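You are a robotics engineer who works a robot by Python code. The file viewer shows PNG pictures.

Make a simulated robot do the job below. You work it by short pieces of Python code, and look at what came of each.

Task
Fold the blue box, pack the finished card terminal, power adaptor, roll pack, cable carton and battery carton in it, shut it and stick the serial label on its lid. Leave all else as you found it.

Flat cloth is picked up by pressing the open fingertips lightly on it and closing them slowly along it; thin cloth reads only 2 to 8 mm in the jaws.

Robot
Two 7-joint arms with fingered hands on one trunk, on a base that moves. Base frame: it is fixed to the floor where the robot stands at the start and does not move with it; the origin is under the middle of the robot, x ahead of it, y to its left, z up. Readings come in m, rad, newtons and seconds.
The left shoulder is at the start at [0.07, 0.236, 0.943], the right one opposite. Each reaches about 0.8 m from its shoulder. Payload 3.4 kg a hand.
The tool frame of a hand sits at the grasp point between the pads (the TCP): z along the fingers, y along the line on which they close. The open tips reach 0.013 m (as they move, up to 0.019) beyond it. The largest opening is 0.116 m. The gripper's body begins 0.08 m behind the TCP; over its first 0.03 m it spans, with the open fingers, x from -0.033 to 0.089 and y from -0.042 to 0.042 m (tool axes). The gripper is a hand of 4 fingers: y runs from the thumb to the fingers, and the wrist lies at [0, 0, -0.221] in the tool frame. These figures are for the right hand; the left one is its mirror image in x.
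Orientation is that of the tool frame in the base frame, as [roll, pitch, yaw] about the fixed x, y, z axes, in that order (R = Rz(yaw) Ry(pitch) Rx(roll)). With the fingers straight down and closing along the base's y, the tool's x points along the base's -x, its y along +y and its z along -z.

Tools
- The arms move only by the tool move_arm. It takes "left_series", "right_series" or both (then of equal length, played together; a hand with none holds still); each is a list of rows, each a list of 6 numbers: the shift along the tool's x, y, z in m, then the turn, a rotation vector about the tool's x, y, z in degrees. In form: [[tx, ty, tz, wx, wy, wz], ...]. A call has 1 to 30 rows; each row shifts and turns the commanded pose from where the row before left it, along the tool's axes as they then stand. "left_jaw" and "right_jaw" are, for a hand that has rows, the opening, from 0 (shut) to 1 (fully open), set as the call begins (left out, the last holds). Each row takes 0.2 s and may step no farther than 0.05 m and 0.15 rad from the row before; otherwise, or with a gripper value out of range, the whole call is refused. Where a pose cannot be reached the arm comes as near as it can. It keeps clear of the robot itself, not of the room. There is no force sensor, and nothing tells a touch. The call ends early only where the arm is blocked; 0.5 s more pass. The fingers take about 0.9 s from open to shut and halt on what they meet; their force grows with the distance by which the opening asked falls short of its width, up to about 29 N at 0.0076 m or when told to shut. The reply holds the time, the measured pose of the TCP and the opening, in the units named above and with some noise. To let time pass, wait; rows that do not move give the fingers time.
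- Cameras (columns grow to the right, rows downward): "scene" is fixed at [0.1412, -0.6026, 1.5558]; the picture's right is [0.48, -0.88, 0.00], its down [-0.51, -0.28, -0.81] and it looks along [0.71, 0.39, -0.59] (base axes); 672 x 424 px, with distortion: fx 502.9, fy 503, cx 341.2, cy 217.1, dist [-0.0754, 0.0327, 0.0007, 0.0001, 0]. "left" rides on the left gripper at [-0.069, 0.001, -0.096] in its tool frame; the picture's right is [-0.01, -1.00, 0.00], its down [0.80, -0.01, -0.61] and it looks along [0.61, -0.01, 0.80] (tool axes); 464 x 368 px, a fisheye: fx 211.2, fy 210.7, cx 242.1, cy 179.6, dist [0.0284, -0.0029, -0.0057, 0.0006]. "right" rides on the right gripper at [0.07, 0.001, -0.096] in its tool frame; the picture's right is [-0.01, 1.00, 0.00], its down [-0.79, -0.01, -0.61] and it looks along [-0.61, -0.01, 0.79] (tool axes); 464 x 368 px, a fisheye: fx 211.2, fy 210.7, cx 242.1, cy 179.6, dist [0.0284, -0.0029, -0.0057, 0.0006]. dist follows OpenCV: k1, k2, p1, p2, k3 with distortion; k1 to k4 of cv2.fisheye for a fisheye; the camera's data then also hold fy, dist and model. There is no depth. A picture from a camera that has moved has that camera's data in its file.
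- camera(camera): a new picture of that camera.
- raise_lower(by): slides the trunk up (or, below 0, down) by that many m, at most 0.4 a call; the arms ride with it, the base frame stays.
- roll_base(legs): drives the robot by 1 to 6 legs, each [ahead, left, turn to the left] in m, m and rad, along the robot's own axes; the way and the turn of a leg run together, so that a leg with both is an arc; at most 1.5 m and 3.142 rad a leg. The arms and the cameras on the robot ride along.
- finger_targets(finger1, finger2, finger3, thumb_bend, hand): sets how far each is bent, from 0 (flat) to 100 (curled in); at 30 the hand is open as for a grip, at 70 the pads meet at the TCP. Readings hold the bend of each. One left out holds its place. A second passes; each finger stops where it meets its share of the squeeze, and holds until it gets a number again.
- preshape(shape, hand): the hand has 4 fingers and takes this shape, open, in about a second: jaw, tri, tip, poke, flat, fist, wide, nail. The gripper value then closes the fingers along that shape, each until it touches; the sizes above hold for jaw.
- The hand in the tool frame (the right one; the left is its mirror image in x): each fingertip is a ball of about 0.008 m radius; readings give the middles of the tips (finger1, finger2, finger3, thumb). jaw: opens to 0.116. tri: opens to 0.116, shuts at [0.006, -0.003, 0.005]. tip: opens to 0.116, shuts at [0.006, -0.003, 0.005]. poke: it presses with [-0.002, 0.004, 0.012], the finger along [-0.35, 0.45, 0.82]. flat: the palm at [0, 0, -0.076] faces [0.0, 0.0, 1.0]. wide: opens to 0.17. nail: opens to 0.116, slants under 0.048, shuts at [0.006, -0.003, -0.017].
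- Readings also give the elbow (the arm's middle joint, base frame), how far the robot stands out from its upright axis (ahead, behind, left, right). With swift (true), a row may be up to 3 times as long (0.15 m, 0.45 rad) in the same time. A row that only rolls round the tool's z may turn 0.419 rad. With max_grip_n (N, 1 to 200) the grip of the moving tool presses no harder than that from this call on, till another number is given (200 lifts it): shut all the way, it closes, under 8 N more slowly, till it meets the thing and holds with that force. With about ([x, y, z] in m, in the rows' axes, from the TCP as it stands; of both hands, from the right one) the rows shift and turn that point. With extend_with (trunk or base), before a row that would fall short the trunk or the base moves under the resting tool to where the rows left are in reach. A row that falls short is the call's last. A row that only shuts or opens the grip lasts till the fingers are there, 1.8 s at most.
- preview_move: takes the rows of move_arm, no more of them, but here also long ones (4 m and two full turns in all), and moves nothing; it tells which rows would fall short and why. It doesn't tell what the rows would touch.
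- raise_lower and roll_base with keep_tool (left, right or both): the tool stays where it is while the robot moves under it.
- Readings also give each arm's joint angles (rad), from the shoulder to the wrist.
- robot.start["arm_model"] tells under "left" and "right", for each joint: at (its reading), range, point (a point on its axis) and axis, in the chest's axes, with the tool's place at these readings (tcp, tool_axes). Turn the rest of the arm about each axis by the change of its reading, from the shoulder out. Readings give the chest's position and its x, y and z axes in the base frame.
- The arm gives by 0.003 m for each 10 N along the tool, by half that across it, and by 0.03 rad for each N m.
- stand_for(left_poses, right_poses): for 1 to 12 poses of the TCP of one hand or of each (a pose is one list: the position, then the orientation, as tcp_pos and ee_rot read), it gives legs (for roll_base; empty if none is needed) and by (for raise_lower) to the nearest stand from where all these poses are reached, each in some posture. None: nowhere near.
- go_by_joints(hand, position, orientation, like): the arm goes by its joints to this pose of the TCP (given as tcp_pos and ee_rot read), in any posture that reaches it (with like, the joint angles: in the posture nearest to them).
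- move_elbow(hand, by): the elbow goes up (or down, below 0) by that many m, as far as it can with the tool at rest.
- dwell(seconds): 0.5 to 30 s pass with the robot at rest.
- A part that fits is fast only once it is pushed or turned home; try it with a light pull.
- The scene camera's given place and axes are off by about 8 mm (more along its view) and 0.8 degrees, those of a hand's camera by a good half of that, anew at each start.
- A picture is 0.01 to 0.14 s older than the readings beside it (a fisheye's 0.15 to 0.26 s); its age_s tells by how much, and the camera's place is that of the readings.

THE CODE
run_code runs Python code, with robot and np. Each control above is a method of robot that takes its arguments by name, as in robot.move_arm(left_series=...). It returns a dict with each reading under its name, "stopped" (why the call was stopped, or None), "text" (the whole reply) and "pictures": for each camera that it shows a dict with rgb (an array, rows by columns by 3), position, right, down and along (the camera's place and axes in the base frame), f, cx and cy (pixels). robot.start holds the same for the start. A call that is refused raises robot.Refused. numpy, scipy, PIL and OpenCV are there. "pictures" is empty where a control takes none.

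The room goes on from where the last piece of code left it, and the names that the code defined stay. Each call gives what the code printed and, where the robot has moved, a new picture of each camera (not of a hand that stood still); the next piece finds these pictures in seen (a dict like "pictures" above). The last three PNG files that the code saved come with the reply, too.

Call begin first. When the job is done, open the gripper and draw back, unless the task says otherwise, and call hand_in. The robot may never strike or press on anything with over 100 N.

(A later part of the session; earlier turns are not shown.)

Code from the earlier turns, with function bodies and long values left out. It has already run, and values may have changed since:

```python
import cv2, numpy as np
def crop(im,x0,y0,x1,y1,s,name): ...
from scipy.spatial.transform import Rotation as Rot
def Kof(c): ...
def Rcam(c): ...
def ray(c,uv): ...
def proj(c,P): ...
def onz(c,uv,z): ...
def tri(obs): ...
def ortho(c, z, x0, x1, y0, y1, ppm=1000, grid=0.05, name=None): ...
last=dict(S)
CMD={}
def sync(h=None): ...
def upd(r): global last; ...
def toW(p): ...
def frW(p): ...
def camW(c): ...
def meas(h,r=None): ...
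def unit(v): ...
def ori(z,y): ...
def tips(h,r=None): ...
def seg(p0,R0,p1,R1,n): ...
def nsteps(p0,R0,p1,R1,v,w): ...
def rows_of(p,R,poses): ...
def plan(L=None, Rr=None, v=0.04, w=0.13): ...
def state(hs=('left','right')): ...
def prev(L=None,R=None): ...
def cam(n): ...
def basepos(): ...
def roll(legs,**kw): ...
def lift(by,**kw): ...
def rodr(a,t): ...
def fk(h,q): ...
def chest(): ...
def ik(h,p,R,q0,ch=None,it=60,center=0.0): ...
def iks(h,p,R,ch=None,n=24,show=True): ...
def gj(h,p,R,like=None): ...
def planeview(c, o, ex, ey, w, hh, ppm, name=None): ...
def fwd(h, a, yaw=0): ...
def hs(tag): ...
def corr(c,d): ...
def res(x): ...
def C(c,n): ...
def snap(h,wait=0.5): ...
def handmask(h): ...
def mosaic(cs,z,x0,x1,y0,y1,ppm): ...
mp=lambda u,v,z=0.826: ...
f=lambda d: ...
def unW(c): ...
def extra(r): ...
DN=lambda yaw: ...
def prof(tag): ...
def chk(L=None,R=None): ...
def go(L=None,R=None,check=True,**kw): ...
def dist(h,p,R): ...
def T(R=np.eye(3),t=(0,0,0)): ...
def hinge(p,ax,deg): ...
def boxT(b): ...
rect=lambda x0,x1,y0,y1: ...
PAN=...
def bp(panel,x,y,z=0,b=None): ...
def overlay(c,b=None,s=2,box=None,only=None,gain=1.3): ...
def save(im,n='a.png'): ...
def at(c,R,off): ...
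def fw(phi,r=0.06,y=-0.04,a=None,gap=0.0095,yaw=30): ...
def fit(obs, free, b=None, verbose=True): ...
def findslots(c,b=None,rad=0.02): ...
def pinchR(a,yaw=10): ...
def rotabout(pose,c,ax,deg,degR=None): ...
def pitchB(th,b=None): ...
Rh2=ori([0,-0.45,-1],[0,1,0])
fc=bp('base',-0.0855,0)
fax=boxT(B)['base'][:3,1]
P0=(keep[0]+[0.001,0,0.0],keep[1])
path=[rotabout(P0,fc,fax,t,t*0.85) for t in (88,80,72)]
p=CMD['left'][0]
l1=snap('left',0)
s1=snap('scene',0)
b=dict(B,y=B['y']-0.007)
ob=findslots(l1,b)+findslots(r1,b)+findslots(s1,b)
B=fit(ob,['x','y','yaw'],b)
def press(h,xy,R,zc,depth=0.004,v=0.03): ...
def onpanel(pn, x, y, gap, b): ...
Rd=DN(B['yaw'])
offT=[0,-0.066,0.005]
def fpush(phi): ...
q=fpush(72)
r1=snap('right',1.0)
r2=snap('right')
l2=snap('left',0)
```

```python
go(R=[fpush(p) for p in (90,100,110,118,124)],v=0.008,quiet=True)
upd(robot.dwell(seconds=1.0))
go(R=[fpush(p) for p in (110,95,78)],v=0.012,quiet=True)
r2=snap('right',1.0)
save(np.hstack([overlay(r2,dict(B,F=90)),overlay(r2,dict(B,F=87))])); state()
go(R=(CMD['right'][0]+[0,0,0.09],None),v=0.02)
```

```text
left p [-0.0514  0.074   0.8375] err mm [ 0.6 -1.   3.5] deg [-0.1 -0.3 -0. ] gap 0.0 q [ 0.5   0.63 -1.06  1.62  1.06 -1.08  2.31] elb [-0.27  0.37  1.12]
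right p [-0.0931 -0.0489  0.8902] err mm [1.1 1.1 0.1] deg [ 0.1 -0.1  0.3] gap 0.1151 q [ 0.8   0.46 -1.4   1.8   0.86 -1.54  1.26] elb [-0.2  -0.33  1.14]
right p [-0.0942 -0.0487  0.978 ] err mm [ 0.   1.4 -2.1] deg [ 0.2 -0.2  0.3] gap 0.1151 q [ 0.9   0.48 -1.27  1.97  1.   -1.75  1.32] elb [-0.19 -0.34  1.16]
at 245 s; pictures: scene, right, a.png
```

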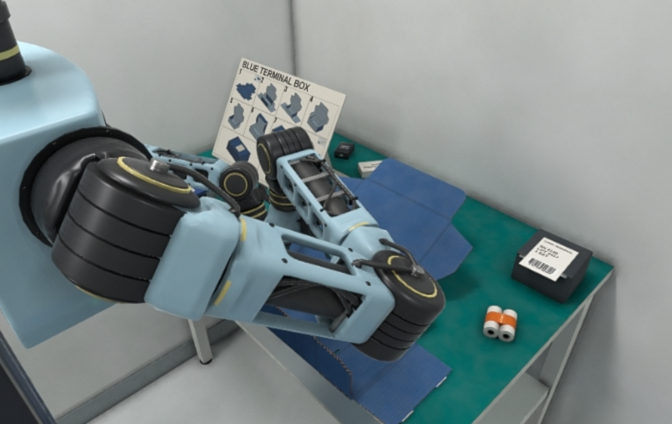

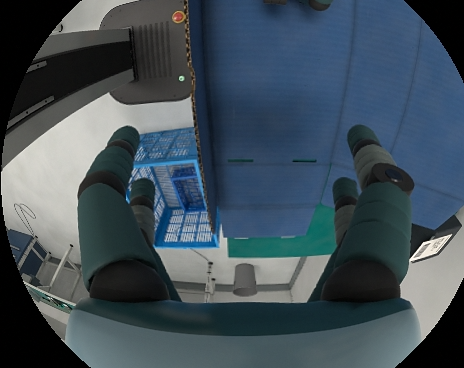

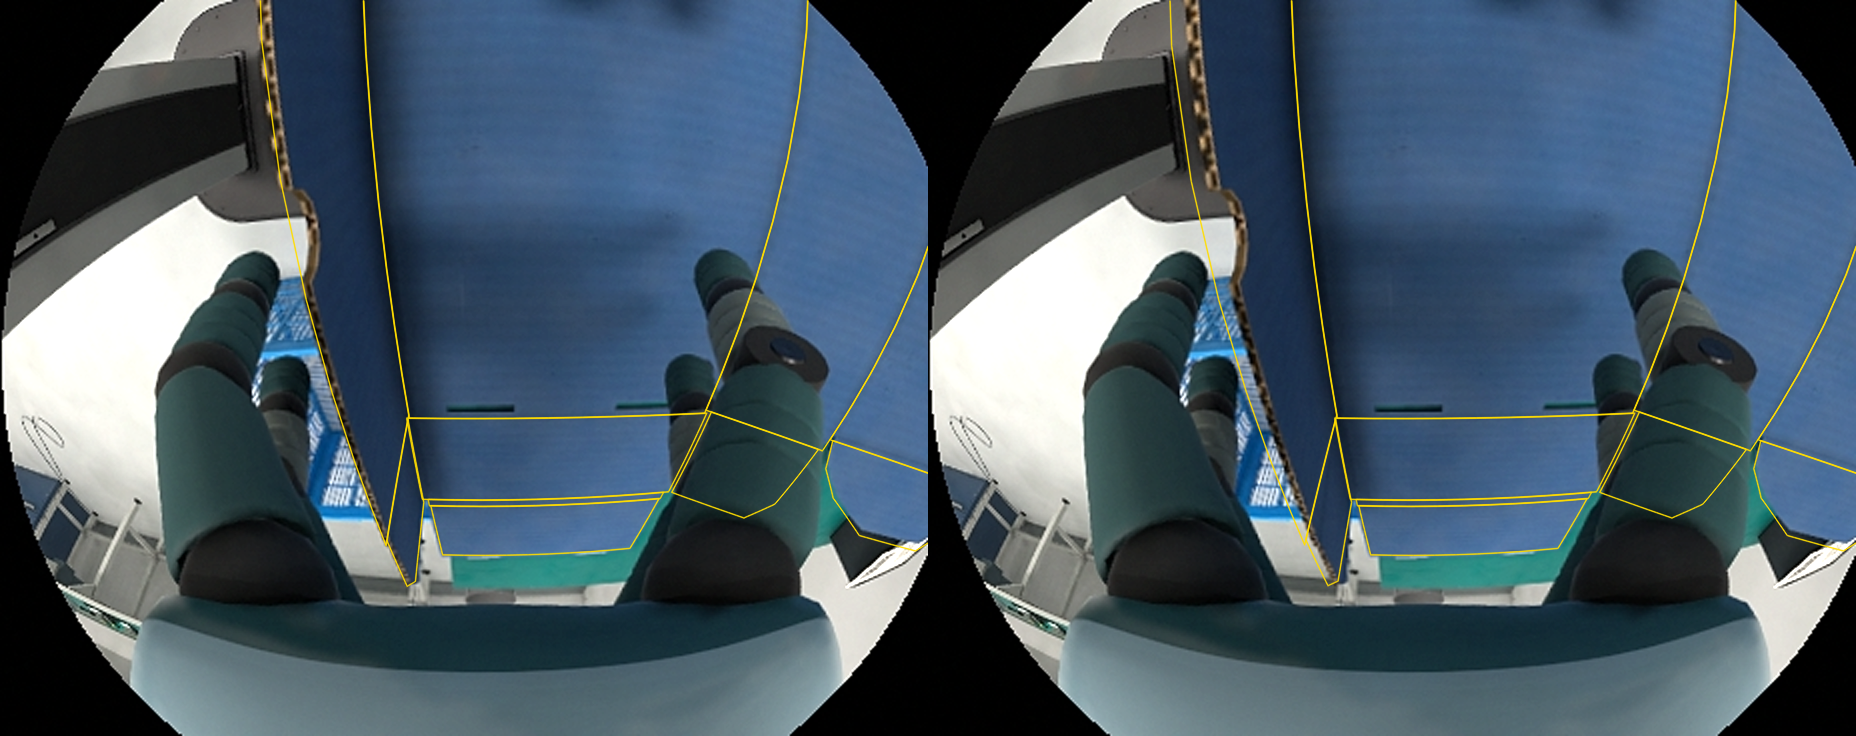

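```python
B['F']=91
ZT=0.820
def tipyz(j):  # jaw value -> tip y,z
    return 0.007+0.059*j,0.0045
def handsph(h,j=0.0,tipsl=None):
    sx=1 if h=='right' else -1; Sp=[]
    if tipsl is None:
        y,z=tipyz(j); tipsl=[[0.019*sx,y,z],[-0.019*sx,y,z],[-0.019*sx,-y,z],[0.019*sx,-y,z]]
    for i,t in enumerate(tipsl):
        s=1 if i<2 else -1; b=np.array([0.027,-0.075]); e=np.array([t[1]*s,t[2]]); d=e-b; L=min(np.linalg.norm(d),0.0899); u=d/np.linalg.norm(d)
        k=b+u*L/2+np.array([u[1],-u[0]])*np.sqrt(0.045**2-L*L/4)
        for f in np.linspace(0,1,5): q=b+(k-b)*f; Sp.append((t[0],q[0]*s,q[1],0.0105,1))
        for f in (0.2,0.4,0.6): q=k+(e-k)*f; Sp.append((t[0],q[0]*s,q[1],0.009,2))
        q=k+(e-k)*0.8; Sp.append((t[0],q[0]*s,q[1],0.0083,0))
        Sp.append((t[0],t[1],t[2],0.008,0))
    for x in (-0.018,0.018):
        for y in (-0.026,0,0.026):
            for z in (-0.09,-0.11): Sp.append((x,y,z,0.016,3))
    Sp+=[(0.072*sx,0,-0.098,0.018,4),(0.06*sx,0,-0.12,0.012,4),(0.042*sx,0,-0.14,0.012,4),(-0.046*sx,0,-0.095,0.014,5),(-0.046*sx,0,-0.115,0.014,5)]
    Sp+=[(0,0,-0.14,0.034,6),(0,0,-0.17,0.036,6),(0,0,-0.221,0.052,6)]
    return np.array(Sp)
KIND=['tip','prox','dist','palm','cam','block','wrist']
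def polydist(pl,Q):
    pl=np.array(pl); a=pl; b=np.roll(pl,-1,0); ab=b-a
    t=np.clip(((Q[:,None,:2]-a)*ab).sum(2)/(ab*ab).sum(1),0,1); d=np.linalg.norm(Q[:,None,:2]-a-t[...,None]*ab,axis=2).min(1)
    cr=ab[:,0]*(Q[:,None,1]-a[:,1])-ab[:,1]*(Q[:,None,0]-a[:,0]); ins=(cr>=0).all(1)|(cr<=0).all(1)
    return np.hypot(np.where(ins,0,d),Q[:,2])
OBST={'roll':((0.185,-0.315,0.84),(0.045,0.045,0.022)),'printer':((0.395,-0.315,0.865),(0.08,0.07,0.05)),'sign':((0.26,0.45,0.95),(0.1,0.21,0.13)),'battery':((0.015,0.365,0.83),(0.04,0.04,0.012)),'terminal':((0.03,0.49,0.85),(0.105,0.045,0.032)),'table':((0.2,0.145,0.79),(0.313,0.55,0.03))}
def clear(h,pose,b=None,j=0.0,sph=None,skip=(),top=3,notips=True):
    Sp=handsph(h,j) if sph is None else sph; P=pose[0]+Sp[:,:3]@pose[1].T; M=boxT(b or B); out=[]
    for k,pl in PAN.items():
        Q=(P-M[k][:3,3])@M[k][:3,:3]; d=polydist(pl,Q)-Sp[:,3]-0.0014
        if k in skip: d=np.where(Sp[:,4]==0,1,d)
        i=d.argmin(); out.append((d[i],k,KIND[int(Sp[i,4])]))
    for k,(c,hw) in OBST.items():
        d=np.linalg.norm(np.maximum(np.abs(P-c)-hw,0),axis=1)-Sp[:,3]
        if k in skip: d=np.where(Sp[:,4]==0,1,d)
        i=d.argmin(); out.append((d[i],k,KIND[int(Sp[i,4])]))
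    out.sort(); return [(round(float(d)*1000,1),k,n) for d,k,n in out[:top]]
def azel(az,el,roll,h='right'):
    # fingers point to azimuth az, el degrees below horizontal; roll 0 = camera on top
    return fwd(h,el,az)@Rot.from_euler('z',roll,degrees=True).as_matrix()
# left hold
for el in (50,55,60):
    for x in (-0.03,-0.04,-0.05):
        R=azel(0,el,90,'left'); ps=at([x,0.03,0.8325],R,[0,0,0.005])
        print(el,x,clear('left',ps,dict(B,K=123,lid=2),skip=('base','table')))
# right paddle
for phi in (30,45,60,90,123):
    b=dict(B,K=phi); best=[]
    for az in range(80,151,10):
        for el in range(0,61,10):
            for ro in range(-180,180,15):
                R=azel(az,el,ro); n=boxT(b)['K'][:3,2]; Sp=handsph('right'); tp=Sp[[9,19,29,39],:3]; o=tp[((tp@R.T)@n).argmax()]
                ps=at(onpanel('K',0.0855+0.068,-0.11,0.0098,b),R,o); c=clear('right',ps,b,sph=Sp,skip=('K','lid'),top=1)[0]
                best.append((c[0],az,el,ro,c[1:],round(dist('right',*ps),3)))
    best.sort(reverse=True); print(phi,best[:3]); print('   near',[x for x in best if x[-1]<0.585][:4])
```

```text
50 -0.03 [(-3.8, 'F', 'palm'), (-0.9, 'base', 'dist'), (3.0, 'table', 'dist')]
50 -0.04 [(-13.3, 'F', 'palm'), (-0.9, 'base', 'dist'), (3.0, 'table', 'dist')]
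50 -0.05 [(-11.1, 'F', 'palm'), (-0.9, 'base', 'dist'), (3.0, 'table', 'dist')]
55 -0.03 [(-5.6, 'tuck', 'wrist'), (-0.4, 'lid', 'wrist'), (0.6, 'K', 'prox')]
55 -0.04 [(-3.1, 'F', 'palm'), (1.1, 'base', 'dist'), (2.6, 'tuck', 'wrist')]
55 -0.05 [(-7.1, 'F', 'palm'), (1.1, 'base', 'dist'), (5.0, 'table', 'dist')]
60 -0.03 [(-25.3, 'tuck', 'wrist'), (-17.7, 'lid', 'wrist'), (-2.5, 'K', 'prox')]
60 -0.04 [(-17.1, 'tuck', 'wrist'), (-7.7, 'lid', 'wrist'), (3.1, 'base', 'dist')]
60 -0.05 [(-8.9, 'tuck', 'wrist'), (-0.2, 'F', 'palm'), (2.2, 'lid', 'wrist')]
30 [(-5.3, 90, 30, 60, ('lid', 'dist'), np.float64(0.625)), (-5.3, 90, 30, -120, ('lid', 'dist'), np.float64(0.625)), (-5.3, 90, 20, 60, ('lid', 'dist'), np.float64(0.648))]
   near [(-7.0, 80, 40, 60, ('KR', 'prox'), np.float64(0.58)), (-7.0, 80, 40, -120, ('KR', 'prox'), np.float64(0.58)), (-7.4, 80, 50, 90, ('KR', 'prox'), np.float64(0.57)), (-7.4, 80, 50, -90, ('KR', 'prox'), np.float64(0.57))]
45 [(-0.2, 130, 20, -30, ('DR', 'cam'), np.float64(0.743)), (-3.5, 120, 20, -30, ('KR', 'prox'), np.float64(0.72)), (-4.5, 150, 30, -30, ('DR', 'cam'), np.float64(0.752))]
   near [(-6.8, 80, 30, 45, ('lid', 'dist'), np.float64(0.578)), (-6.8, 80, 30, -135, ('lid', 'dist'), np.float64(0.578)), (-7.5, 80, 40, 15, ('KR', 'dist'), np.float64(0.559)), (-7.5, 80, 40, -165, ('KR', 'dist'), np.float64(0.559))]
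60 [(4.4, 140, 20, 135, ('lid', 'dist'), np.float64(0.746)), (3.1, 150, 30, 150, ('KR', 'tip'), np.float64(0.735)), (2.8, 150, 20, 150, ('table', 'cam'), np.float64(0.763))]
   near [(-6.4, 80, 40, 15, ('KR', 'tip'), np.float64(0.542)), (-6.4, 80, 40, -165, ('KR', 'tip'), np.float64(0.542)), (-6.6, 80, 20, 30, ('lid', 'dist'), np.float64(0.576)), (-6.6, 80, 20, -150, ('lid', 'dist'), np.float64(0.576))]
90 [(10.4, 150, 20, 120, ('lid', 'dist'), np.float64(0.723)), (10.4, 150, 20, -60, ('lid', 'dist'), np.float64(0.723)), (9.8, 150, 10, 120, ('K', 'dist'), np.float64(0.749))]
   near [(-1.2, 130, 60, 105, ('lid', 'prox'), np.float64(0.579)), (-1.6, 130, 60, 135, ('DR', 'block'), np.float64(0.579)), (-1.9, 100, 40, 90, ('lid', 'prox'), np.float64(0.567)), (-1.9, 100, 40, -90, ('lid', 'prox'), np.float64(0.567))]
123 [(10.5, 150, 50, 120, ('DR', 'tip'), np.float64(0.599)), (10.5, 150, 50, -60, ('DR', 'tip'), np.float64(0.599)), (10.5, 150, 40, 105, ('DR', 'tip'), np.float64(0.627))]
   near [(10.5, 140, 50, 105, ('DR', 'tip'), np.float64(0.582)), (10.5, 140, 50, -75, ('DR', 'tip'), np.float64(0.582)), (10.2, 150, 60, 135, ('DR', 'tip'), np.float64(0.569)), (10.2, 150, 60, -45, ('DR', 'tip'), np.float64(0.569))]
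at 245 s; pictures: none, as the robot has not moved
```

```python
CH=(np.array([-0.41,0,1.18]),np.eye(3))
def dist2(h,p,R,ch=None):
    c,Cc=ch or chest(); sh=c+Cc@[0.068,0.236 if h=='left' else -0.236,0]
    return np.linalg.norm(np.array(p)-0.221*R[:,2]-sh)
def touchpose(h,pn,x,y,R,b,j=0.0,side=1,sph=None,gap=0.0098):
    Sp=handsph(h,j) if sph is None else sph; n=boxT(b)[pn][:3,2]*side; tp=Sp[[9,19,29,39],:3]; o=tp[((tp@R.T)@n).argmax()]
    return at(onpanel(pn,x,y,gap*side,b),R,o)
Sp=handsph('right')
for phi,pn,x,y in ((30,'DR',0.24,-0.16),(30,'DR',0.27,-0.16),(60,'DR',0.24,-0.16),(90,'DR',0.24,-0.16),(60,'K',0.153,-0.118),(90,'K',0.153,-0.118),(123,'K',0.153,-0.118)):
    b=dict(B,K=phi); best=[]
    for az in range(50,121,10):
        for el in range(0,61,10):
            for ro in range(-180,180,15):
                R=azel(az,el,ro); ps=touchpose('right',pn,x,y,R,b,sph=Sp); d=dist2('right',*ps,CH)
                if d>0.58: continue
                c=clear('right',ps,b,sph=Sp,skip=(pn,),top=30)
                c1=[k for k in c if k[1] in PAN][0]; c2=[k for k in c if k[1] not in PAN][0]
                best.append((round(min(c1[0]+2,c2[0]-10),1),az,el,ro,c1,c2,round(float(d),3)))
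    best.sort(reverse=True); print(phi,pn,x)
    for k in best[:5]: print('   ',k)
```

```text
30 DR 0.24
    (-0.2, 70, 50, 45, (-2.2, 'DR', 'dist'), (48.8, 'roll', 'prox'), 0.506)
    (-0.2, 70, 50, -135, (-2.2, 'DR', 'dist'), (48.8, 'roll', 'prox'), 0.506)
    (-0.3, 100, 60, 45, (-2.3, 'DR', 'dist'), (35.6, 'roll', 'prox'), 0.546)
    (-0.3, 100, 60, -135, (-2.3, 'DR', 'dist'), (35.6, 'roll', 'prox'), 0.546)
    (-0.3, 80, 60, 30, (-2.3, 'DR', 'dist'), (35.5, 'roll', 'prox'), 0.507)
30 DR 0.27
    (-0.2, 70, 50, 45, (-2.2, 'DR', 'dist'), (58.5, 'roll', 'prox'), 0.528)
    (-0.2, 70, 50, -135, (-2.2, 'DR', 'dist'), (58.5, 'roll', 'prox'), 0.528)
    (-0.3, 50, 30, 60, (-2.3, 'DR', 'dist'), (45.7, 'roll', 'prox'), 0.474)
    (-0.3, 50, 30, -120, (-2.3, 'DR', 'dist'), (45.7, 'roll', 'prox'), 0.474)
    (-0.8, 60, 50, 45, (-2.8, 'DR', 'dist'), (57.5, 'roll', 'prox'), 0.505)
60 DR 0.24
    (-0.2, 50, 40, 0, (-2.2, 'DR', 'dist'), (78.9, 'roll', 'prox'), 0.375)
    (-0.2, 50, 40, -180, (-2.2, 'DR', 'dist'), (78.9, 'roll', 'prox'), 0.375)
    (-0.3, 100, 10, 120, (-2.3, 'DR', 'prox'), (37.0, 'roll', 'cam'), 0.578)
    (-0.3, 100, 10, -60, (-2.3, 'DR', 'prox'), (41.9, 'roll', 'palm'), 0.578)
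    (-0.4, 60, 50, 0, (-2.4, 'DR', 'dist'), (83.7, 'roll', 'dist'), 0.406)
90 DR 0.24
    (7.8, 120, 0, 90, (5.8, 'DR', 'dist'), (55.6, 'roll', 'wrist'), 0.574)
    (7.8, 120, 0, -90, (5.8, 'DR', 'dist'), (55.6, 'roll', 'wrist'), 0.574)
    (7.2, 120, 20, 105, (5.2, 'DR', 'dist'), (108.9, 'roll', 'palm'), 0.54)
    (7.2, 120, 20, -75, (5.2, 'DR', 'dist'), (108.9, 'roll', 'palm'), 0.54)
    (6.7, 120, 10, 105, (4.7, 'DR', 'dist'), (91.8, 'roll', 'palm'), 0.557)
60 K 0.153
    (1.4, 120, 30, -45, (-0.6, 'KR', 'prox'), (22.7, 'table', 'prox'), 0.574)
    (-2.0, 110, 20, 135, (-4.0, 'KR', 'prox'), (13.7, 'table', 'prox'), 0.569)
    (-2.0, 110, 20, -45, (-4.0, 'KR', 'prox'), (13.7, 'table', 'prox'), 0.569)
    (-2.2, 120, 30, 120, (-4.2, 'DR', 'prox'), (15.2, 'table', 'prox'), 0.574)
    (-2.2, 120, 30, -60, (-4.2, 'DR', 'prox'), (15.2, 'table', 'prox'), 0.574)
90 K 0.153
    (5.2, 120, 20, 90, (3.2, 'lid', 'tip'), (32.1, 'table', 'prox'), 0.561)
    (5.2, 120, 20, -90, (3.2, 'lid', 'tip'), (32.1, 'table', 'prox'), 0.561)
    (4.4, 120, 10, 105, (2.4, 'lid', 'tip'), (17.0, 'roll', 'wrist'), 0.578)
    (4.4, 120, 10, -75, (2.4, 'lid', 'tip'), (17.0, 'roll', 'wrist'), 0.578)
    (4.3, 120, 40, 120, (2.3, 'KR', 'tip'), (47.4, 'table', 'tip'), 0.515)
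123 K 0.153
    (7.4, 120, 20, 60, (5.4, 'lid', 'tip'), (31.8, 'table', 'prox'), 0.523)
    (7.4, 120, 20, -120, (5.4, 'lid', 'tip'), (31.8, 'table', 'prox'), 0.523)
    (6.8, 120, 30, 60, (4.8, 'lid', 'tip'), (40.0, 'table', 'prox'), 0.5)
    (6.8, 120, 30, -120, (4.8, 'lid', 'tip'), (40.0, 'table', 'prox'), 0.5)
    (6.4, 110, 20, 60, (4.4, 'KR', 'tip'), (31.8, 'table', 'prox'), 0.497)
at 245 s; pictures: none, as the robot has not moved
```

```python
p=CMD['left'][0]
go(L=[(p+[0,0,0.03],None),(np.array([-0.03,0.06,0.95]),azel(-10,65,45,'left'))],R=[(None,None),(np.array([0.0,-0.26,1.02]),azel(60,65,-20))],quiet=True)
state()
lift(-0.13,keep_tool='both'); roll([[0.045,0,0.005]],keep_tool='both'); state()
def hook(phi,sg,lid=0,D=0,gam=25,beta=10,x=0.243,y=-0.162,extra_gap=0.0,j=0.3):
    b=dict(B,K=phi,lid=lid,DR=D); M=boxT(b)['lid']; er,ey,n=M[:3,:3].T
    g,be=np.radians([gam,beta]); z=np.cos(g)*(np.cos(be)*ey+np.sin(be)*er)-np.sin(g)*n
    R=ori(z,sg*n); ty,tz=tipyz(j)
    return at(onpanel('DR',x,y,0.0098+extra_gap,b),R,[0,-sg*ty,tz]),b
for sg in (1,-1):
    for phi in (28,60,100):
        ps,b=hook(phi,sg); q,e,m,pts=ik('right',*ps,last['right_joint angles'],center=0.3)
        print(sg,phi,ps[0],round(dist('right',*ps),3),clear('right',ps,b,j=0.3,skip=('DR',)),q.round(2),round(e,4),pts[3].round(2))
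```

```text
left p [-0.0302  0.0592  0.9505] err mm [-0.2 -0.8  0.5] deg [ 0.1  0.4 -0.1] gap 0.0 q [ 0.83  0.61 -1.38  2.05  0.52 -1.45  1.99] elb [-0.21  0.37  1.16]
right p [-0.     -0.2596  1.0192] err mm [-0.   0.4 -0.8] deg [ 0.2 -0.3 -0. ] gap 0.1151 q [ 0.68  1.27 -0.88  1.96  1.48 -1.11  0.74] elb [-0.31 -0.49  1.25]
chest [-0.4574 -0.0014  1.1879]
base (array([-0.4183,  0.0015]), 0.007000000000000006)
left p [-0.0308  0.0595  0.9512] err mm [0. 0. 0.] deg [0. 0. 0.] gap 0.0 q [ 0.99  0.6  -1.21  2.36  0.79 -1.81  2.1 ] elb [-0.14  0.37  1.07]
right p [ 0.0014 -0.2602  1.019 ] err mm [0. 0. 0.] deg [0. 0. 0.] gap 0.1151 q [ 0.86  1.5  -0.72  2.2   1.76 -1.3   0.84] elb [-0.3  -0.51  1.18]
1 28 [ 0.1696 -0.1649  0.9098] 0.506 [(0.8, 'DR', 'dist'), (29.5, 'lid', 'tip'), (31.8, 'roll', 'palm')] [ 0.48  0.46 -0.2   1.22  1.73 -1.26 -1.9 ] 0.0 [-0.21 -0.35  0.98]
1 60 [ 0.1032 -0.1664  0.9671] 0.427 [(0.8, 'DR', 'dist'), (29.5, 'lid', 'tip'), (40.8, 'KR', 'cam')] [ 0.58  1.15 -0.99  1.69 -0.14  0.67  0.16] 0.0 [-0.26 -0.48  1.08]
1 100 [-0.0054 -0.1688  0.9762] 0.388 [(0.8, 'DR', 'dist'), (29.5, 'lid', 'tip'), (40.8, 'KR', 'cam')] [ 0.78  1.35 -1.57  1.88  0.53  1.   -1.21] 0.0 [-0.28 -0.5   1.12]
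-1 28 [ 0.1696 -0.1649  0.9098] 0.506 [(0.8, 'DR', 'dist'), (29.5, 'lid', 'tip'), (31.8, 'roll', 'palm')] [ 0.48  0.48 -0.23  1.22  1.76 -1.24  1.24] 0.0 [-0.21 -0.36  0.98]
-1 60 [ 0.1032 -0.1664  0.9671] 0.427 [(0.8, 'DR', 'dist'), (29.5, 'lid', 'tip'), (48.1, 'KR', 'prox')] [ 0.09  0.43  0.06  1.69  1.82 -1.16  0.82] 0.0 [-0.29 -0.35  0.94]
-1 100 [-0.0054 -0.1688  0.9762] 0.388 [(0.8, 'DR', 'dist'), (29.5, 'lid', 'tip'), (48.1, 'KR', 'prox')] [-0.27  0.24  0.26  1.87  2.08 -1.33 -0.05] 0.0 [-0.39 -0.31  0.92]
at 253 s; pictures: scene, right, left
```

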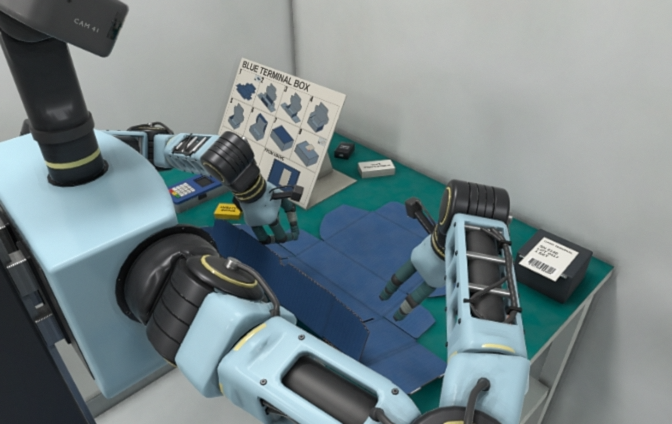

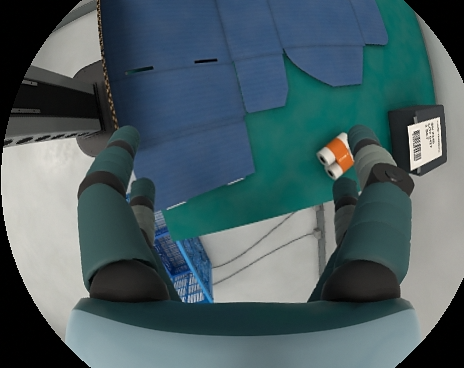

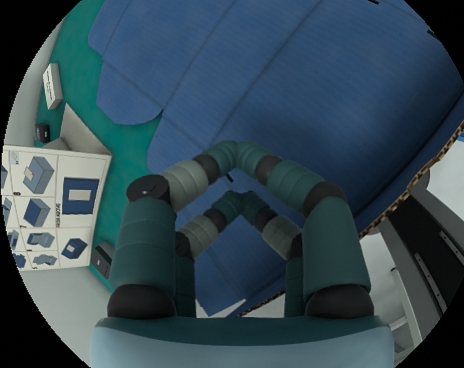

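```python
Rhold=azel(0,54,90,'left')
ph=at([-0.031,0.03,0.8325],Rhold,[0,0,0.005])[0]; print(ph)
go(L=[(ph+[0.02,0,0.07],Rhold),(ph+[0.005,0,0.018],Rhold)],quiet=True)
for dz in (0.008,0.004,0.0,-0.003):
    go(L=(ph+[0,0,dz],Rhold),v=0.006,quiet=True); e=meas('left')[0]-CMD['left'][0]; print(dz,(e*1000).round(1))
    if e[2]>0.004: break
ps,b=hook(28,-1,y=-0.215,extra_gap=0.01)
go(R=[(ps[0]+[-0.02,-0.02,0.06],ps[1]),ps],rj=0.3,v=0.025)
r1=snap('right'); l1=snap('left',0); s1=snap('scene',0)
save(np.hstack([overlay(l1),overlay(r1)])); save(overlay(s1,B,3,(200,120,560,424)),'b.png'); state()
```

```text
[-0.0339  0.03    0.8365]
0.008 [0.5 0.8 0.4]
0.004 [-0.1  1.2  0.3]
0.0 [1.2 0.6 0.4]
-0.003 [-1.9 -0.2  2.5]
right p [ 0.1725 -0.2183  0.901 ] err mm [-3.  -0.5  0.1] deg [-0.3  0.1  0.1] gap 0.0347 q [ 0.7   0.78 -0.78  1.05  2.34 -1.12  0.99] elb [-0.19 -0.42  1.04]
left p [-0.0358  0.0297  0.836 ] err mm [-1.9 -0.3  2.5] deg [ 0.2 -0.1 -0. ] gap 0.0 q [ 1.01  0.46 -1.74  2.17  0.3  -1.65  1.76] elb [-0.13  0.33  1.05]
right p [ 0.1726 -0.2183  0.9015] err mm [-2.9 -0.5  0.6] deg [-0.4  0.1  0.1] gap 0.0347 q [ 0.71  0.79 -0.78  1.05  2.34 -1.11  1.  ] elb [-0.19 -0.42  1.04]
at 262 s; pictures: scene, right, left, a.png, b.png
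```

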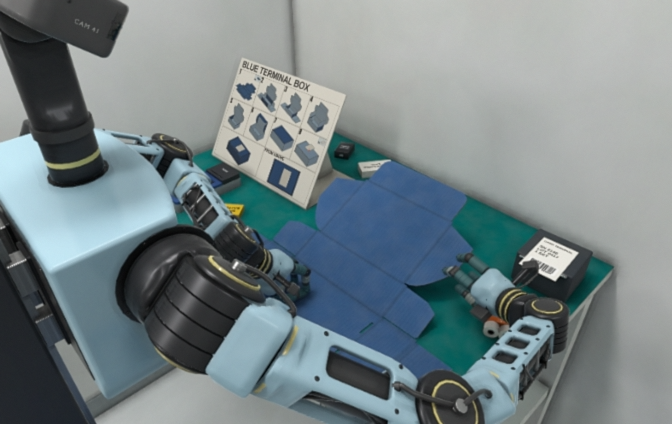

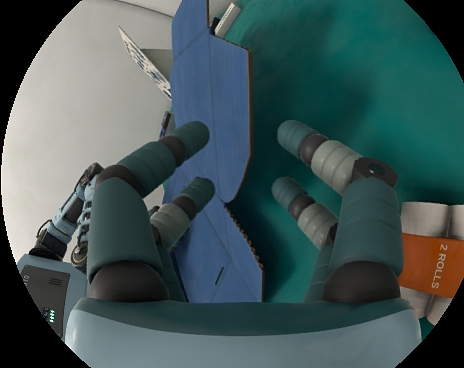

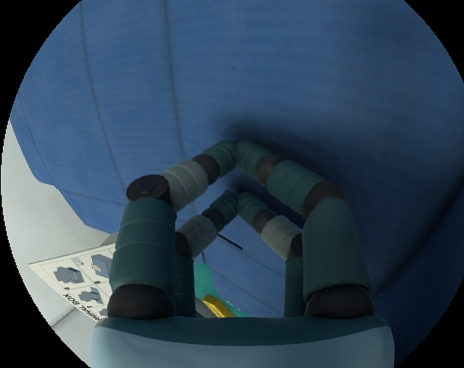

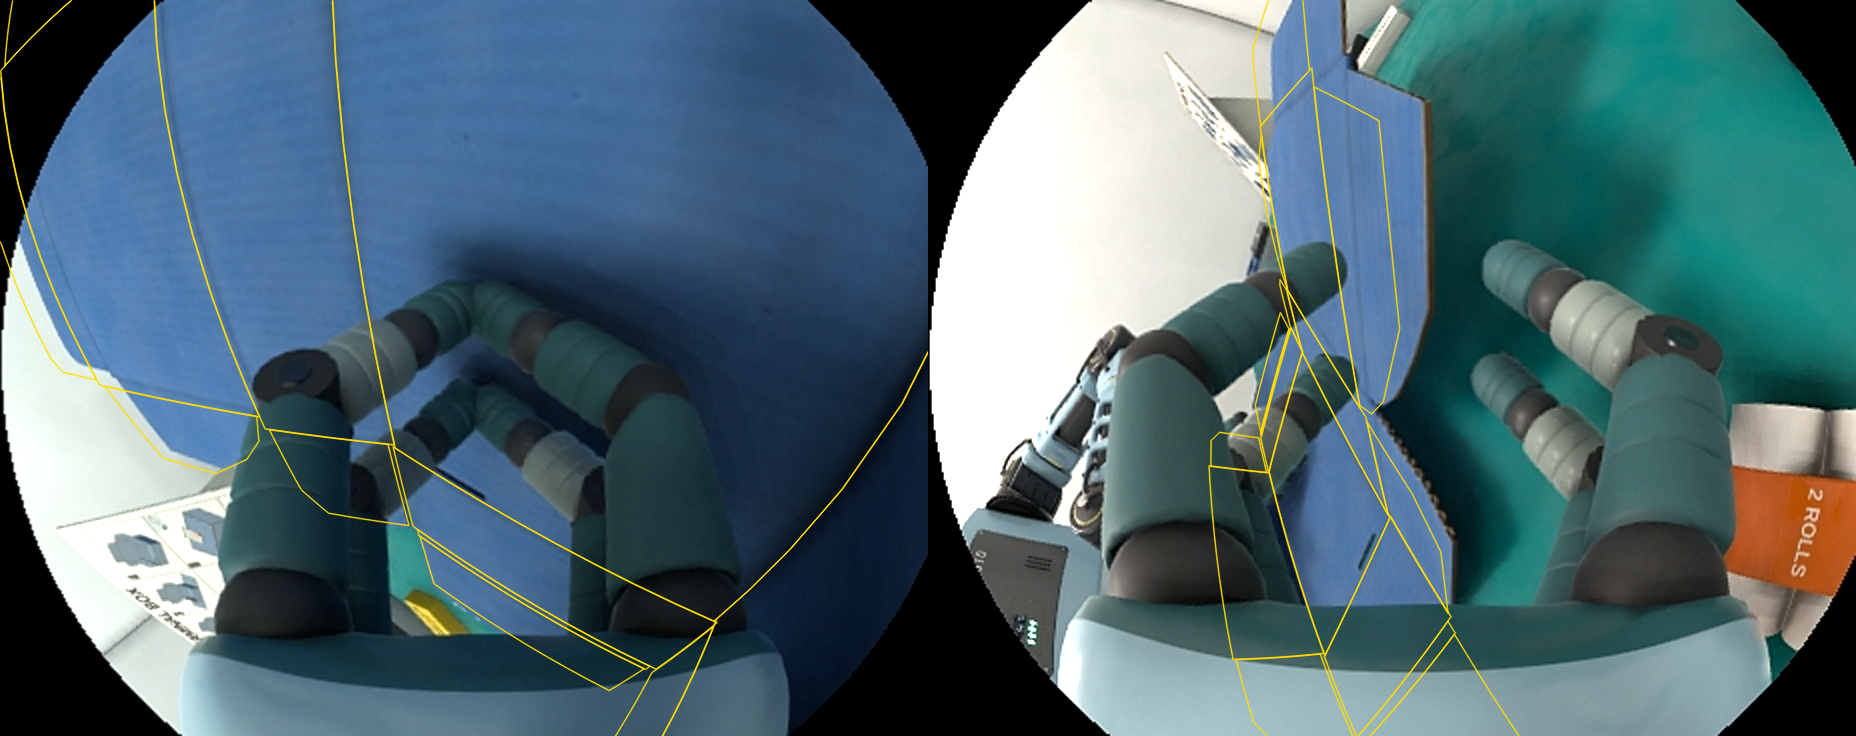

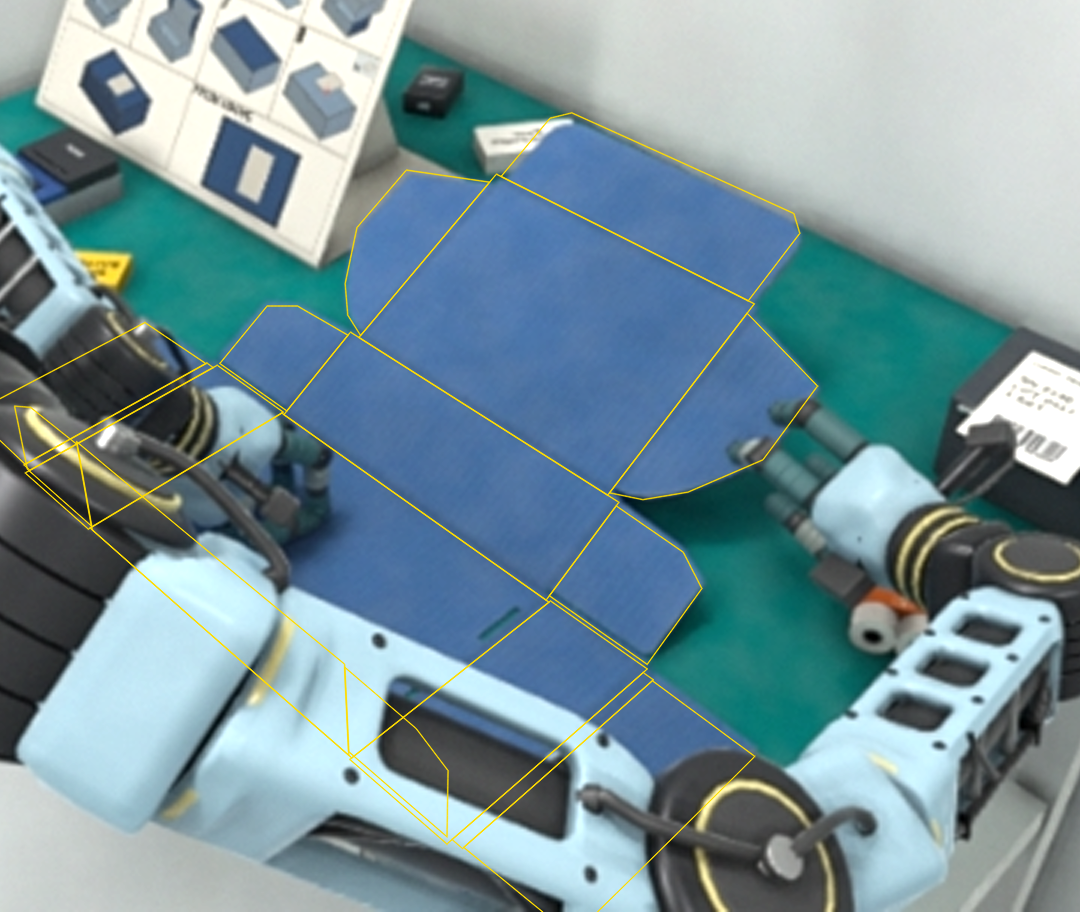

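```python
go(L=(ph+[0.002,0,-0.006],Rhold),v=0.006)
go(R=hook(28,-1,extra_gap=0.01)[0],v=0.015)
path=[hook(p,-1)[0] for p in range(32,81,6)]
go(R=path,v=0.015)
r1=snap('right'); l1=snap('left',0); s1=snap('scene',0)
b=dict(B,K=70,lid=10,DR=10)
save(np.hstack([overlay(l1,b),overlay(r1,b)])); save(overlay(s1,b,3,(200,60,560,364)),'b.png'); state()
```

```text
left p [-0.0356  0.0301  0.8338] err mm [-3.7  0.1  3.3] deg [ 0.3 -0.1 -0. ] gap 0.0 q [ 1.01  0.46 -1.74  2.16  0.3  -1.65  1.75] elb [-0.13  0.33  1.05]
right p [ 0.174  -0.1659  0.9019] err mm [-0.4 -1.1  1. ] deg [-0.3  0.   0.1] gap 0.0347 q [ 0.69  0.74 -0.8   1.16  2.29 -0.98  1.07] elb [-0.19 -0.41  1.03]
right p [ 0.0482 -0.1686  0.9812] err mm [-1.5 -1.  -0. ] deg [-0.2 -0.1 -0.1] gap 0.035 q [-0.13  0.8  -0.12  1.84  2.46 -0.86  0.12] elb [-0.34 -0.43  1.  ]
left p [-0.0354  0.03    0.8337] err mm [-3.4  0.   3.2] deg [ 0.3 -0.1  0.1] gap 0.0 q [ 1.01  0.46 -1.75  2.15  0.3  -1.64  1.75] elb [-0.13  0.33  1.05]
right p [ 0.0487 -0.1687  0.9815] err mm [-1.  -1.1  0.3] deg [-0.1 -0.3 -0.1] gap 0.0338 q [-0.13  0.8  -0.12  1.84  2.46 -0.86  0.12] elb [-0.34 -0.43  0.99]
at 269 s; pictures: scene, right, a.png, b.png
```

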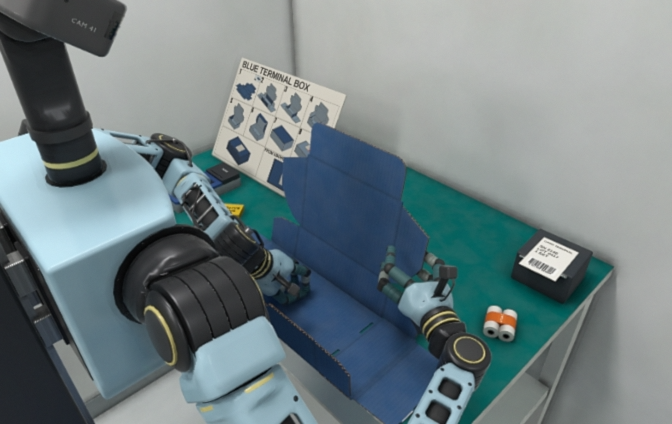

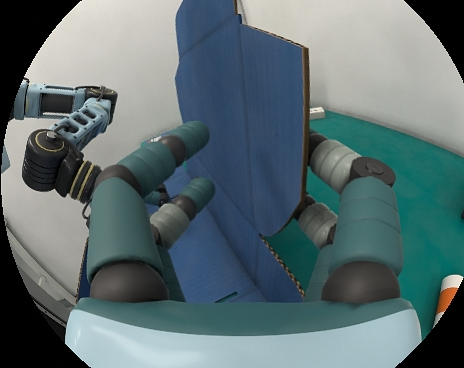

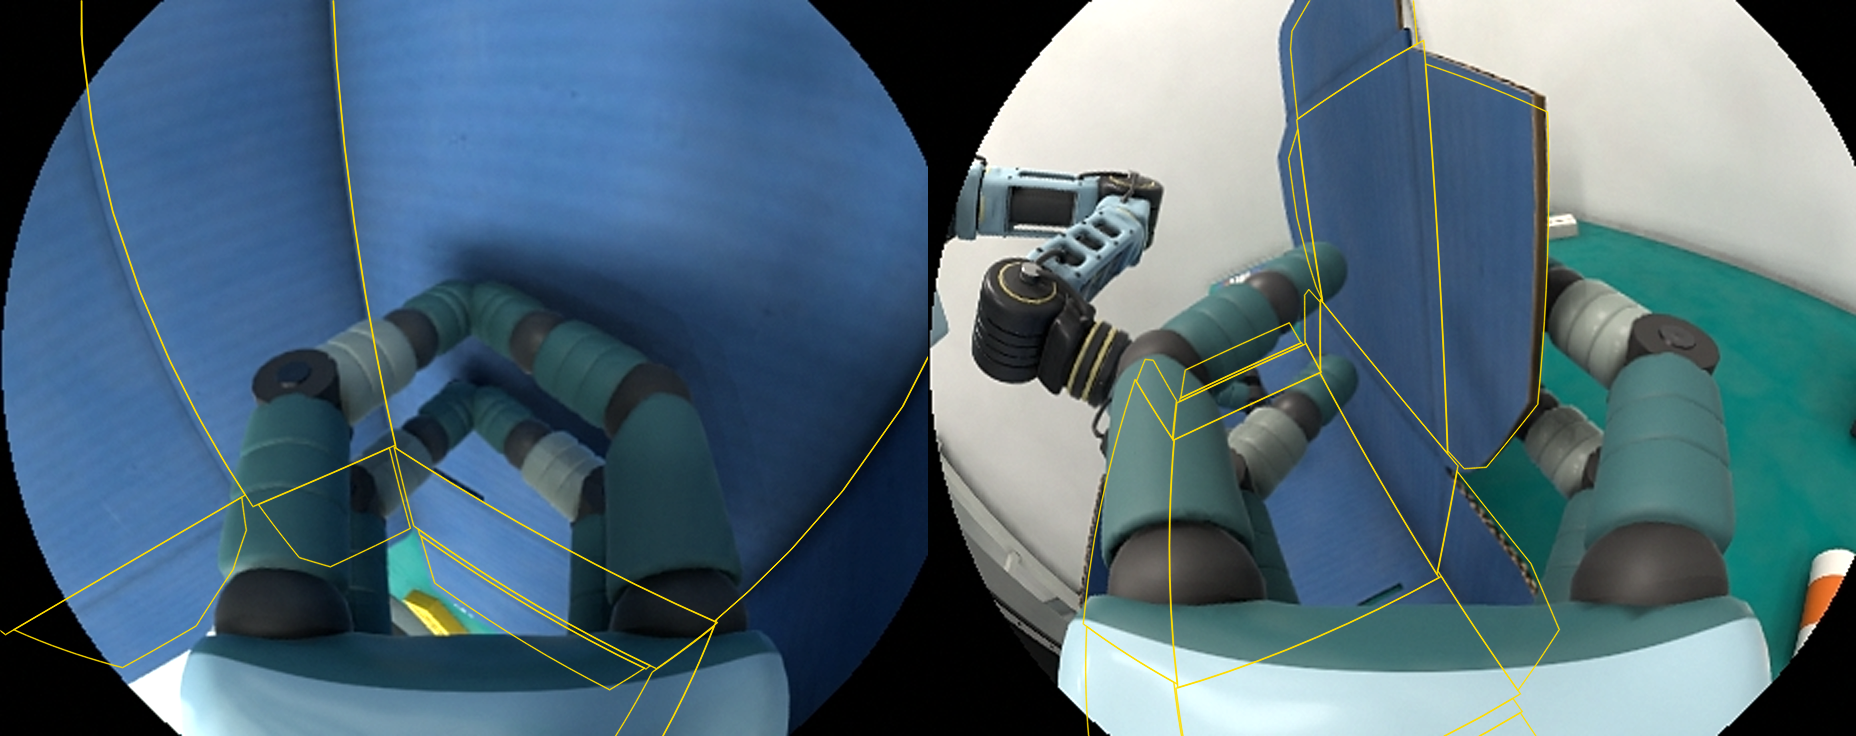

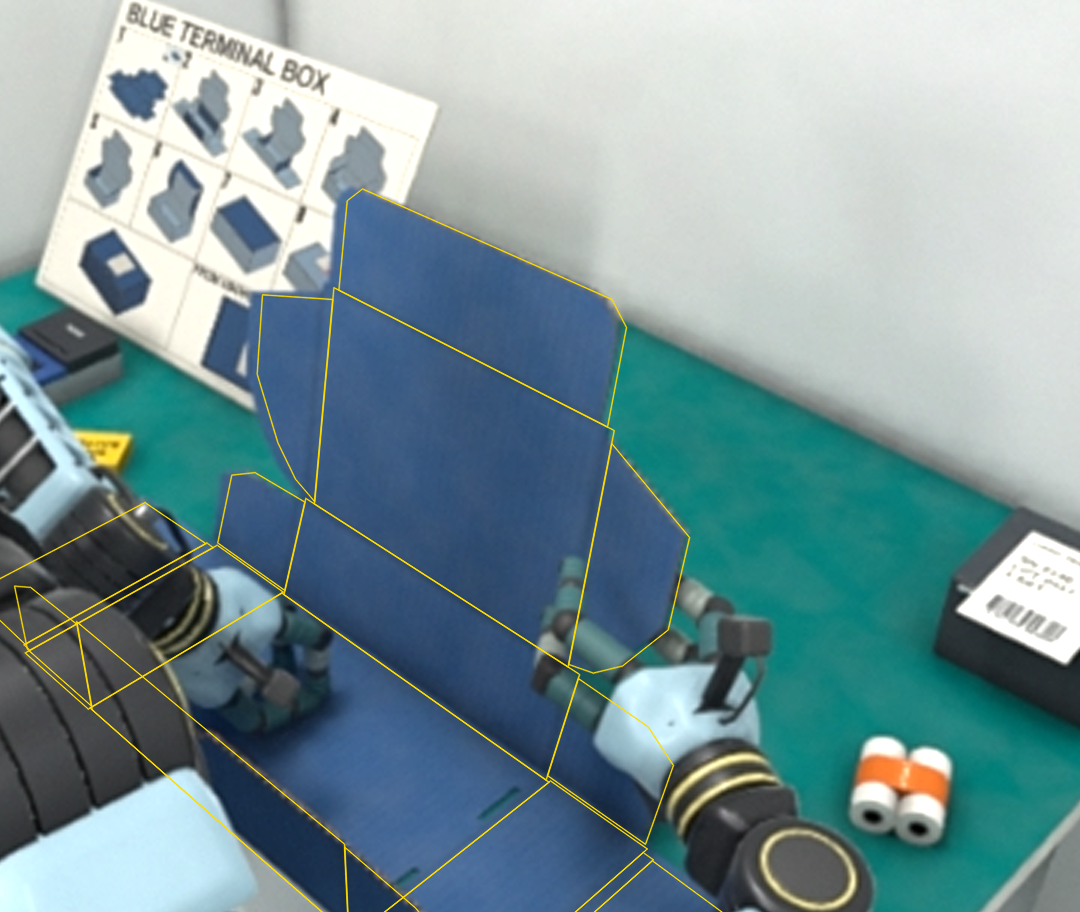

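```python
def hk(p): return hook(p,-1,gam=float(np.interp(p,[80,130],[25,-5])),beta=float(np.interp(p,[80,130],[10,-20])))
for p in (100,115,130,138):
    ps,b=hk(p); q,e,m,pts=ik('right',*ps,last['right_joint angles'],center=0.3)
    print(p,ps[0],round(dist('right',*ps),3),clear('right',ps,b,j=0.3,skip=('DR',),top=4),q.round(2),round(e,4),pts[3].round(2),pts[5].round(2))
go(R=[hk(p)[0] for p in (86,92,98,103)],v=0.012)
upd(robot.dwell(seconds=1.0))
go(R=[hk(p)[0] for p in (95,87,79,71,63)],v=0.015)
r1=snap('right'); s1=snap('scene',0)
b=dict(B,K=65,lid=0,DR=0)
save(np.hstack([overlay(s1,b,2,(130,56,594,424)),overlay(r1,b)]))
```

```text
100 [-0.0058 -0.1739  0.9749] 0.395 [(4.5, 'DR', 'dist'), (32.1, 'lid', 'tip'), (54.5, 'KR', 'tip'), (58.5, 'K', 'tip')] [-0.15  0.45  0.19  1.84  2.02 -1.41  0.01] 0.0 [-0.35 -0.36  0.94] [-0.05 -0.39  0.97]
115 [-0.0439 -0.1786  0.9593] 0.374 [(7.2, 'DR', 'dist'), (29.2, 'lid', 'tip'), (47.6, 'FR', 'prox'), (54.9, 'KR', 'tip')] [-0.25  0.59  0.2   1.94  2.02 -1.42 -0.27] 0.0 [-0.37 -0.4   0.96] [-0.07 -0.4   0.99]
130 [-0.077  -0.1829  0.9356] 0.338 [(9.6, 'DR', 'dist'), (19.2, 'FR', 'prox'), (26.5, 'lid', 'tip'), (40.4, 'F', 'tip')] [-0.43  0.65  0.27  2.1   1.91 -1.37 -0.48] 0.0 [-0.41 -0.41  0.98] [-0.11 -0.39  1.01]
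138 [-0.0916 -0.1832  0.9187] 0.335 [(1.4, 'FR', 'dist'), (9.6, 'DR', 'dist'), (23.5, 'F', 'tip'), (26.5, 'lid', 'tip')] [-0.52  0.56  0.31  2.11  1.88 -1.38 -0.69] 0.0 [-0.43 -0.39  0.98] [-0.13 -0.39  0.98]
right p [-0.0146 -0.1751  0.9731] err mm [-0.9 -0.2  0.6] deg [-0.  -0.1  0.1] gap 0.0348 q [-0.21  0.84 -0.01  1.87  2.37 -1.16 -0.25] elb [-0.35 -0.44  1.  ]
right p [ 0.0954 -0.1666  0.9702] err mm [-0.1 -0.  -0.2] deg [-0.1 -0.2  0.3] gap 0.0342 q [ 0.13  0.88 -0.33  1.72  2.4  -0.81  0.5 ] elb [-0.29 -0.44  1.01]
at 276 s; pictures: scene, right, a.png
```

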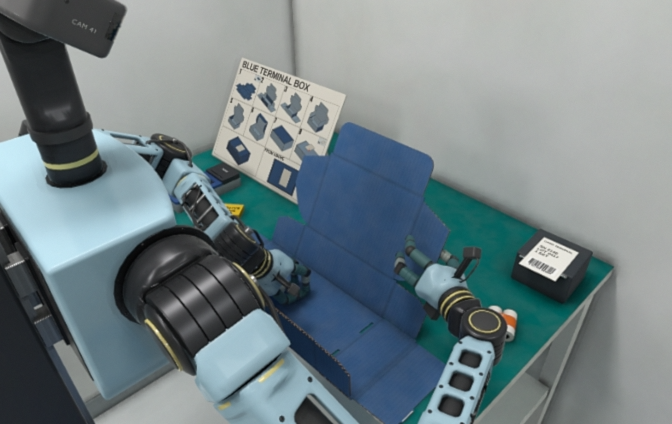

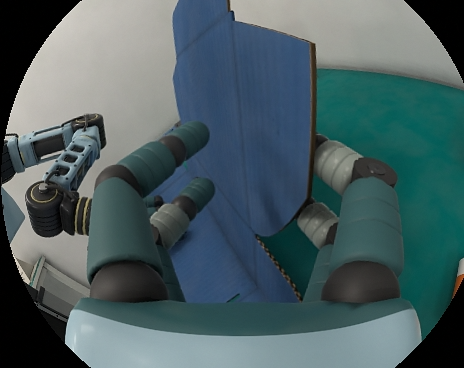

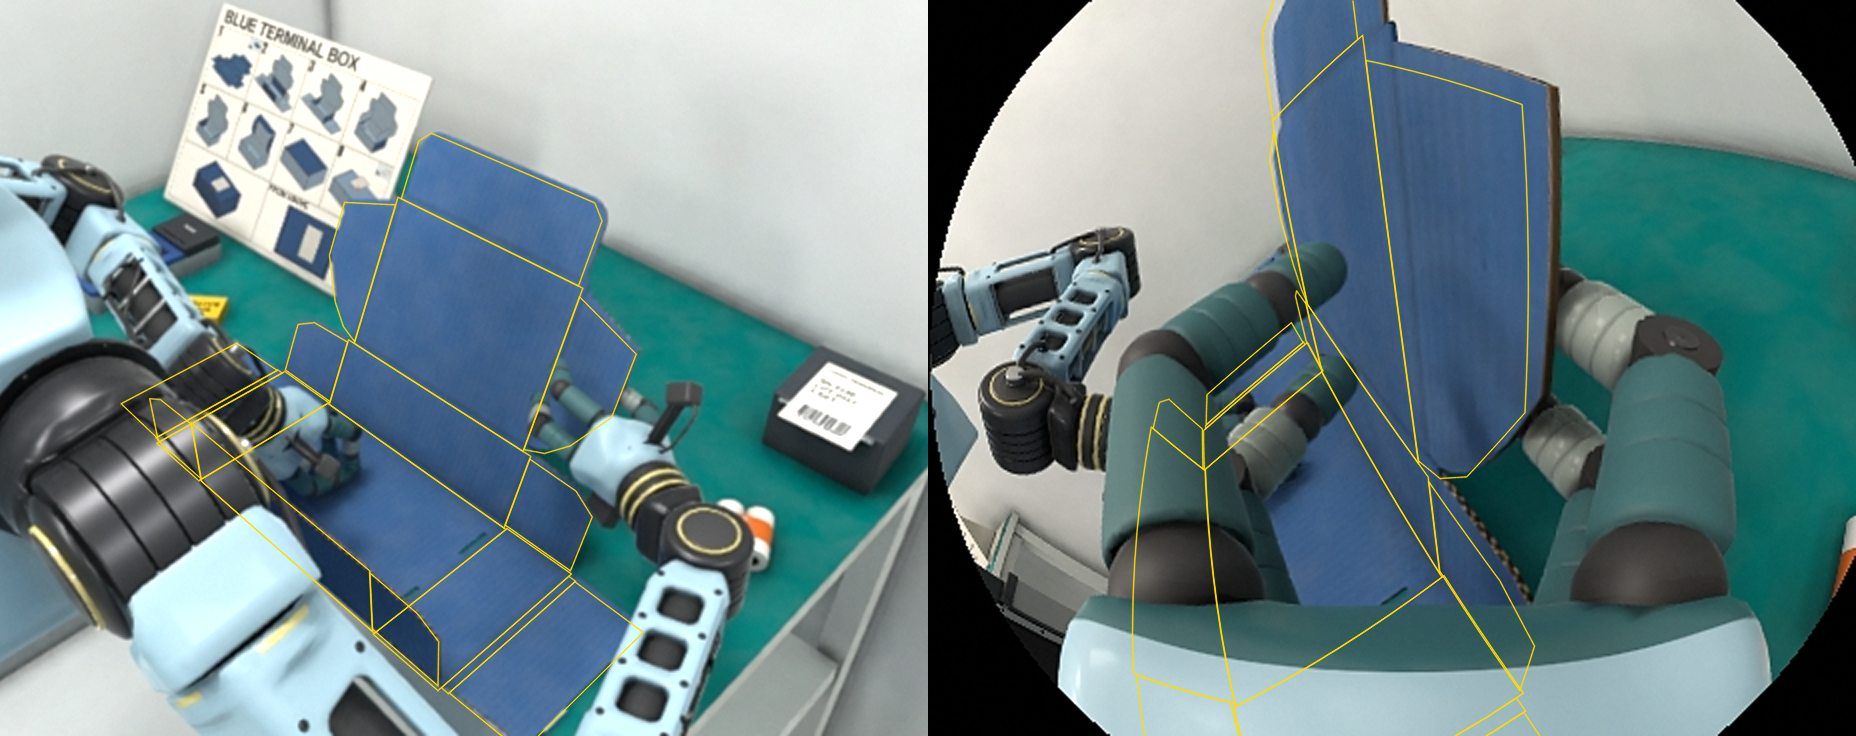

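```python
p,R=CMD['left']
go(L=[(p+[0,0,0.02],None),(p+[0.02,0.02,0.10],None),(np.array([-0.03,0.2,0.95]),azel(-20,65,30,'left'))],v=0.03,quiet=True)
press('left',(-0.03,0.232),Rh2,0.838,depth=0.006)
print(clear('left',CMD['left'],dict(B,K=125,lid=10),skip=('IL','GL','SL','table'),top=6))
go(R=[hk(p)[0] for p in (70,78,86,94,102,110,117,123,128)],v=0.012)
r1=snap('right',1.0); l1=snap('left',0); s1=snap('scene',0)
b=dict(B,K=120,lid=8,DR=8)
save(np.hstack([overlay(l1,b),overlay(r1,b)])); save(overlay(s1,b,3,(160,100,520,404)),'b.png'); state()
```

```text
Traceback (most recent call last):
  File "code48", line 3, in <module>
    go(L=[(p+[0,0,0.02],None),(p+[0.02,0.02,0.10],None),(np.array([-0.03,0.2,0.95]),azel(-20,65,30,'left'))],v=0.03,quiet=True)
    ~~^^^^^^^^^^^^^^^^^^^^^^^^^^^^^^^^^^^^^^^^^^^^^^^^^^^^^^^^^^^^^^^^^^^^^^^^^^^^^^^^^^^^^^^^^^^^^^^^^^^^^^^^^^^^^^^^^^^^^^^^^
  File "code24", line 13, in go
    if b: raise RuntimeError('preview: '+' | '.join(b))
          ^^^^^^^^^^^^^^^^^^^^^^^^^^^^^^^^^^^^^^^^^^^^^
RuntimeError: preview: left hand would fall short: row 10 (row 10: joint 4 at its end (1 is at the shoulder); short by 0.023 m and 0.105 rad; the last pose is in reach with the trunk moved by 0.05 m; with extend_with the robot looks for a place from which the rows are in reach)
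at 276 s; pictures: scene
```

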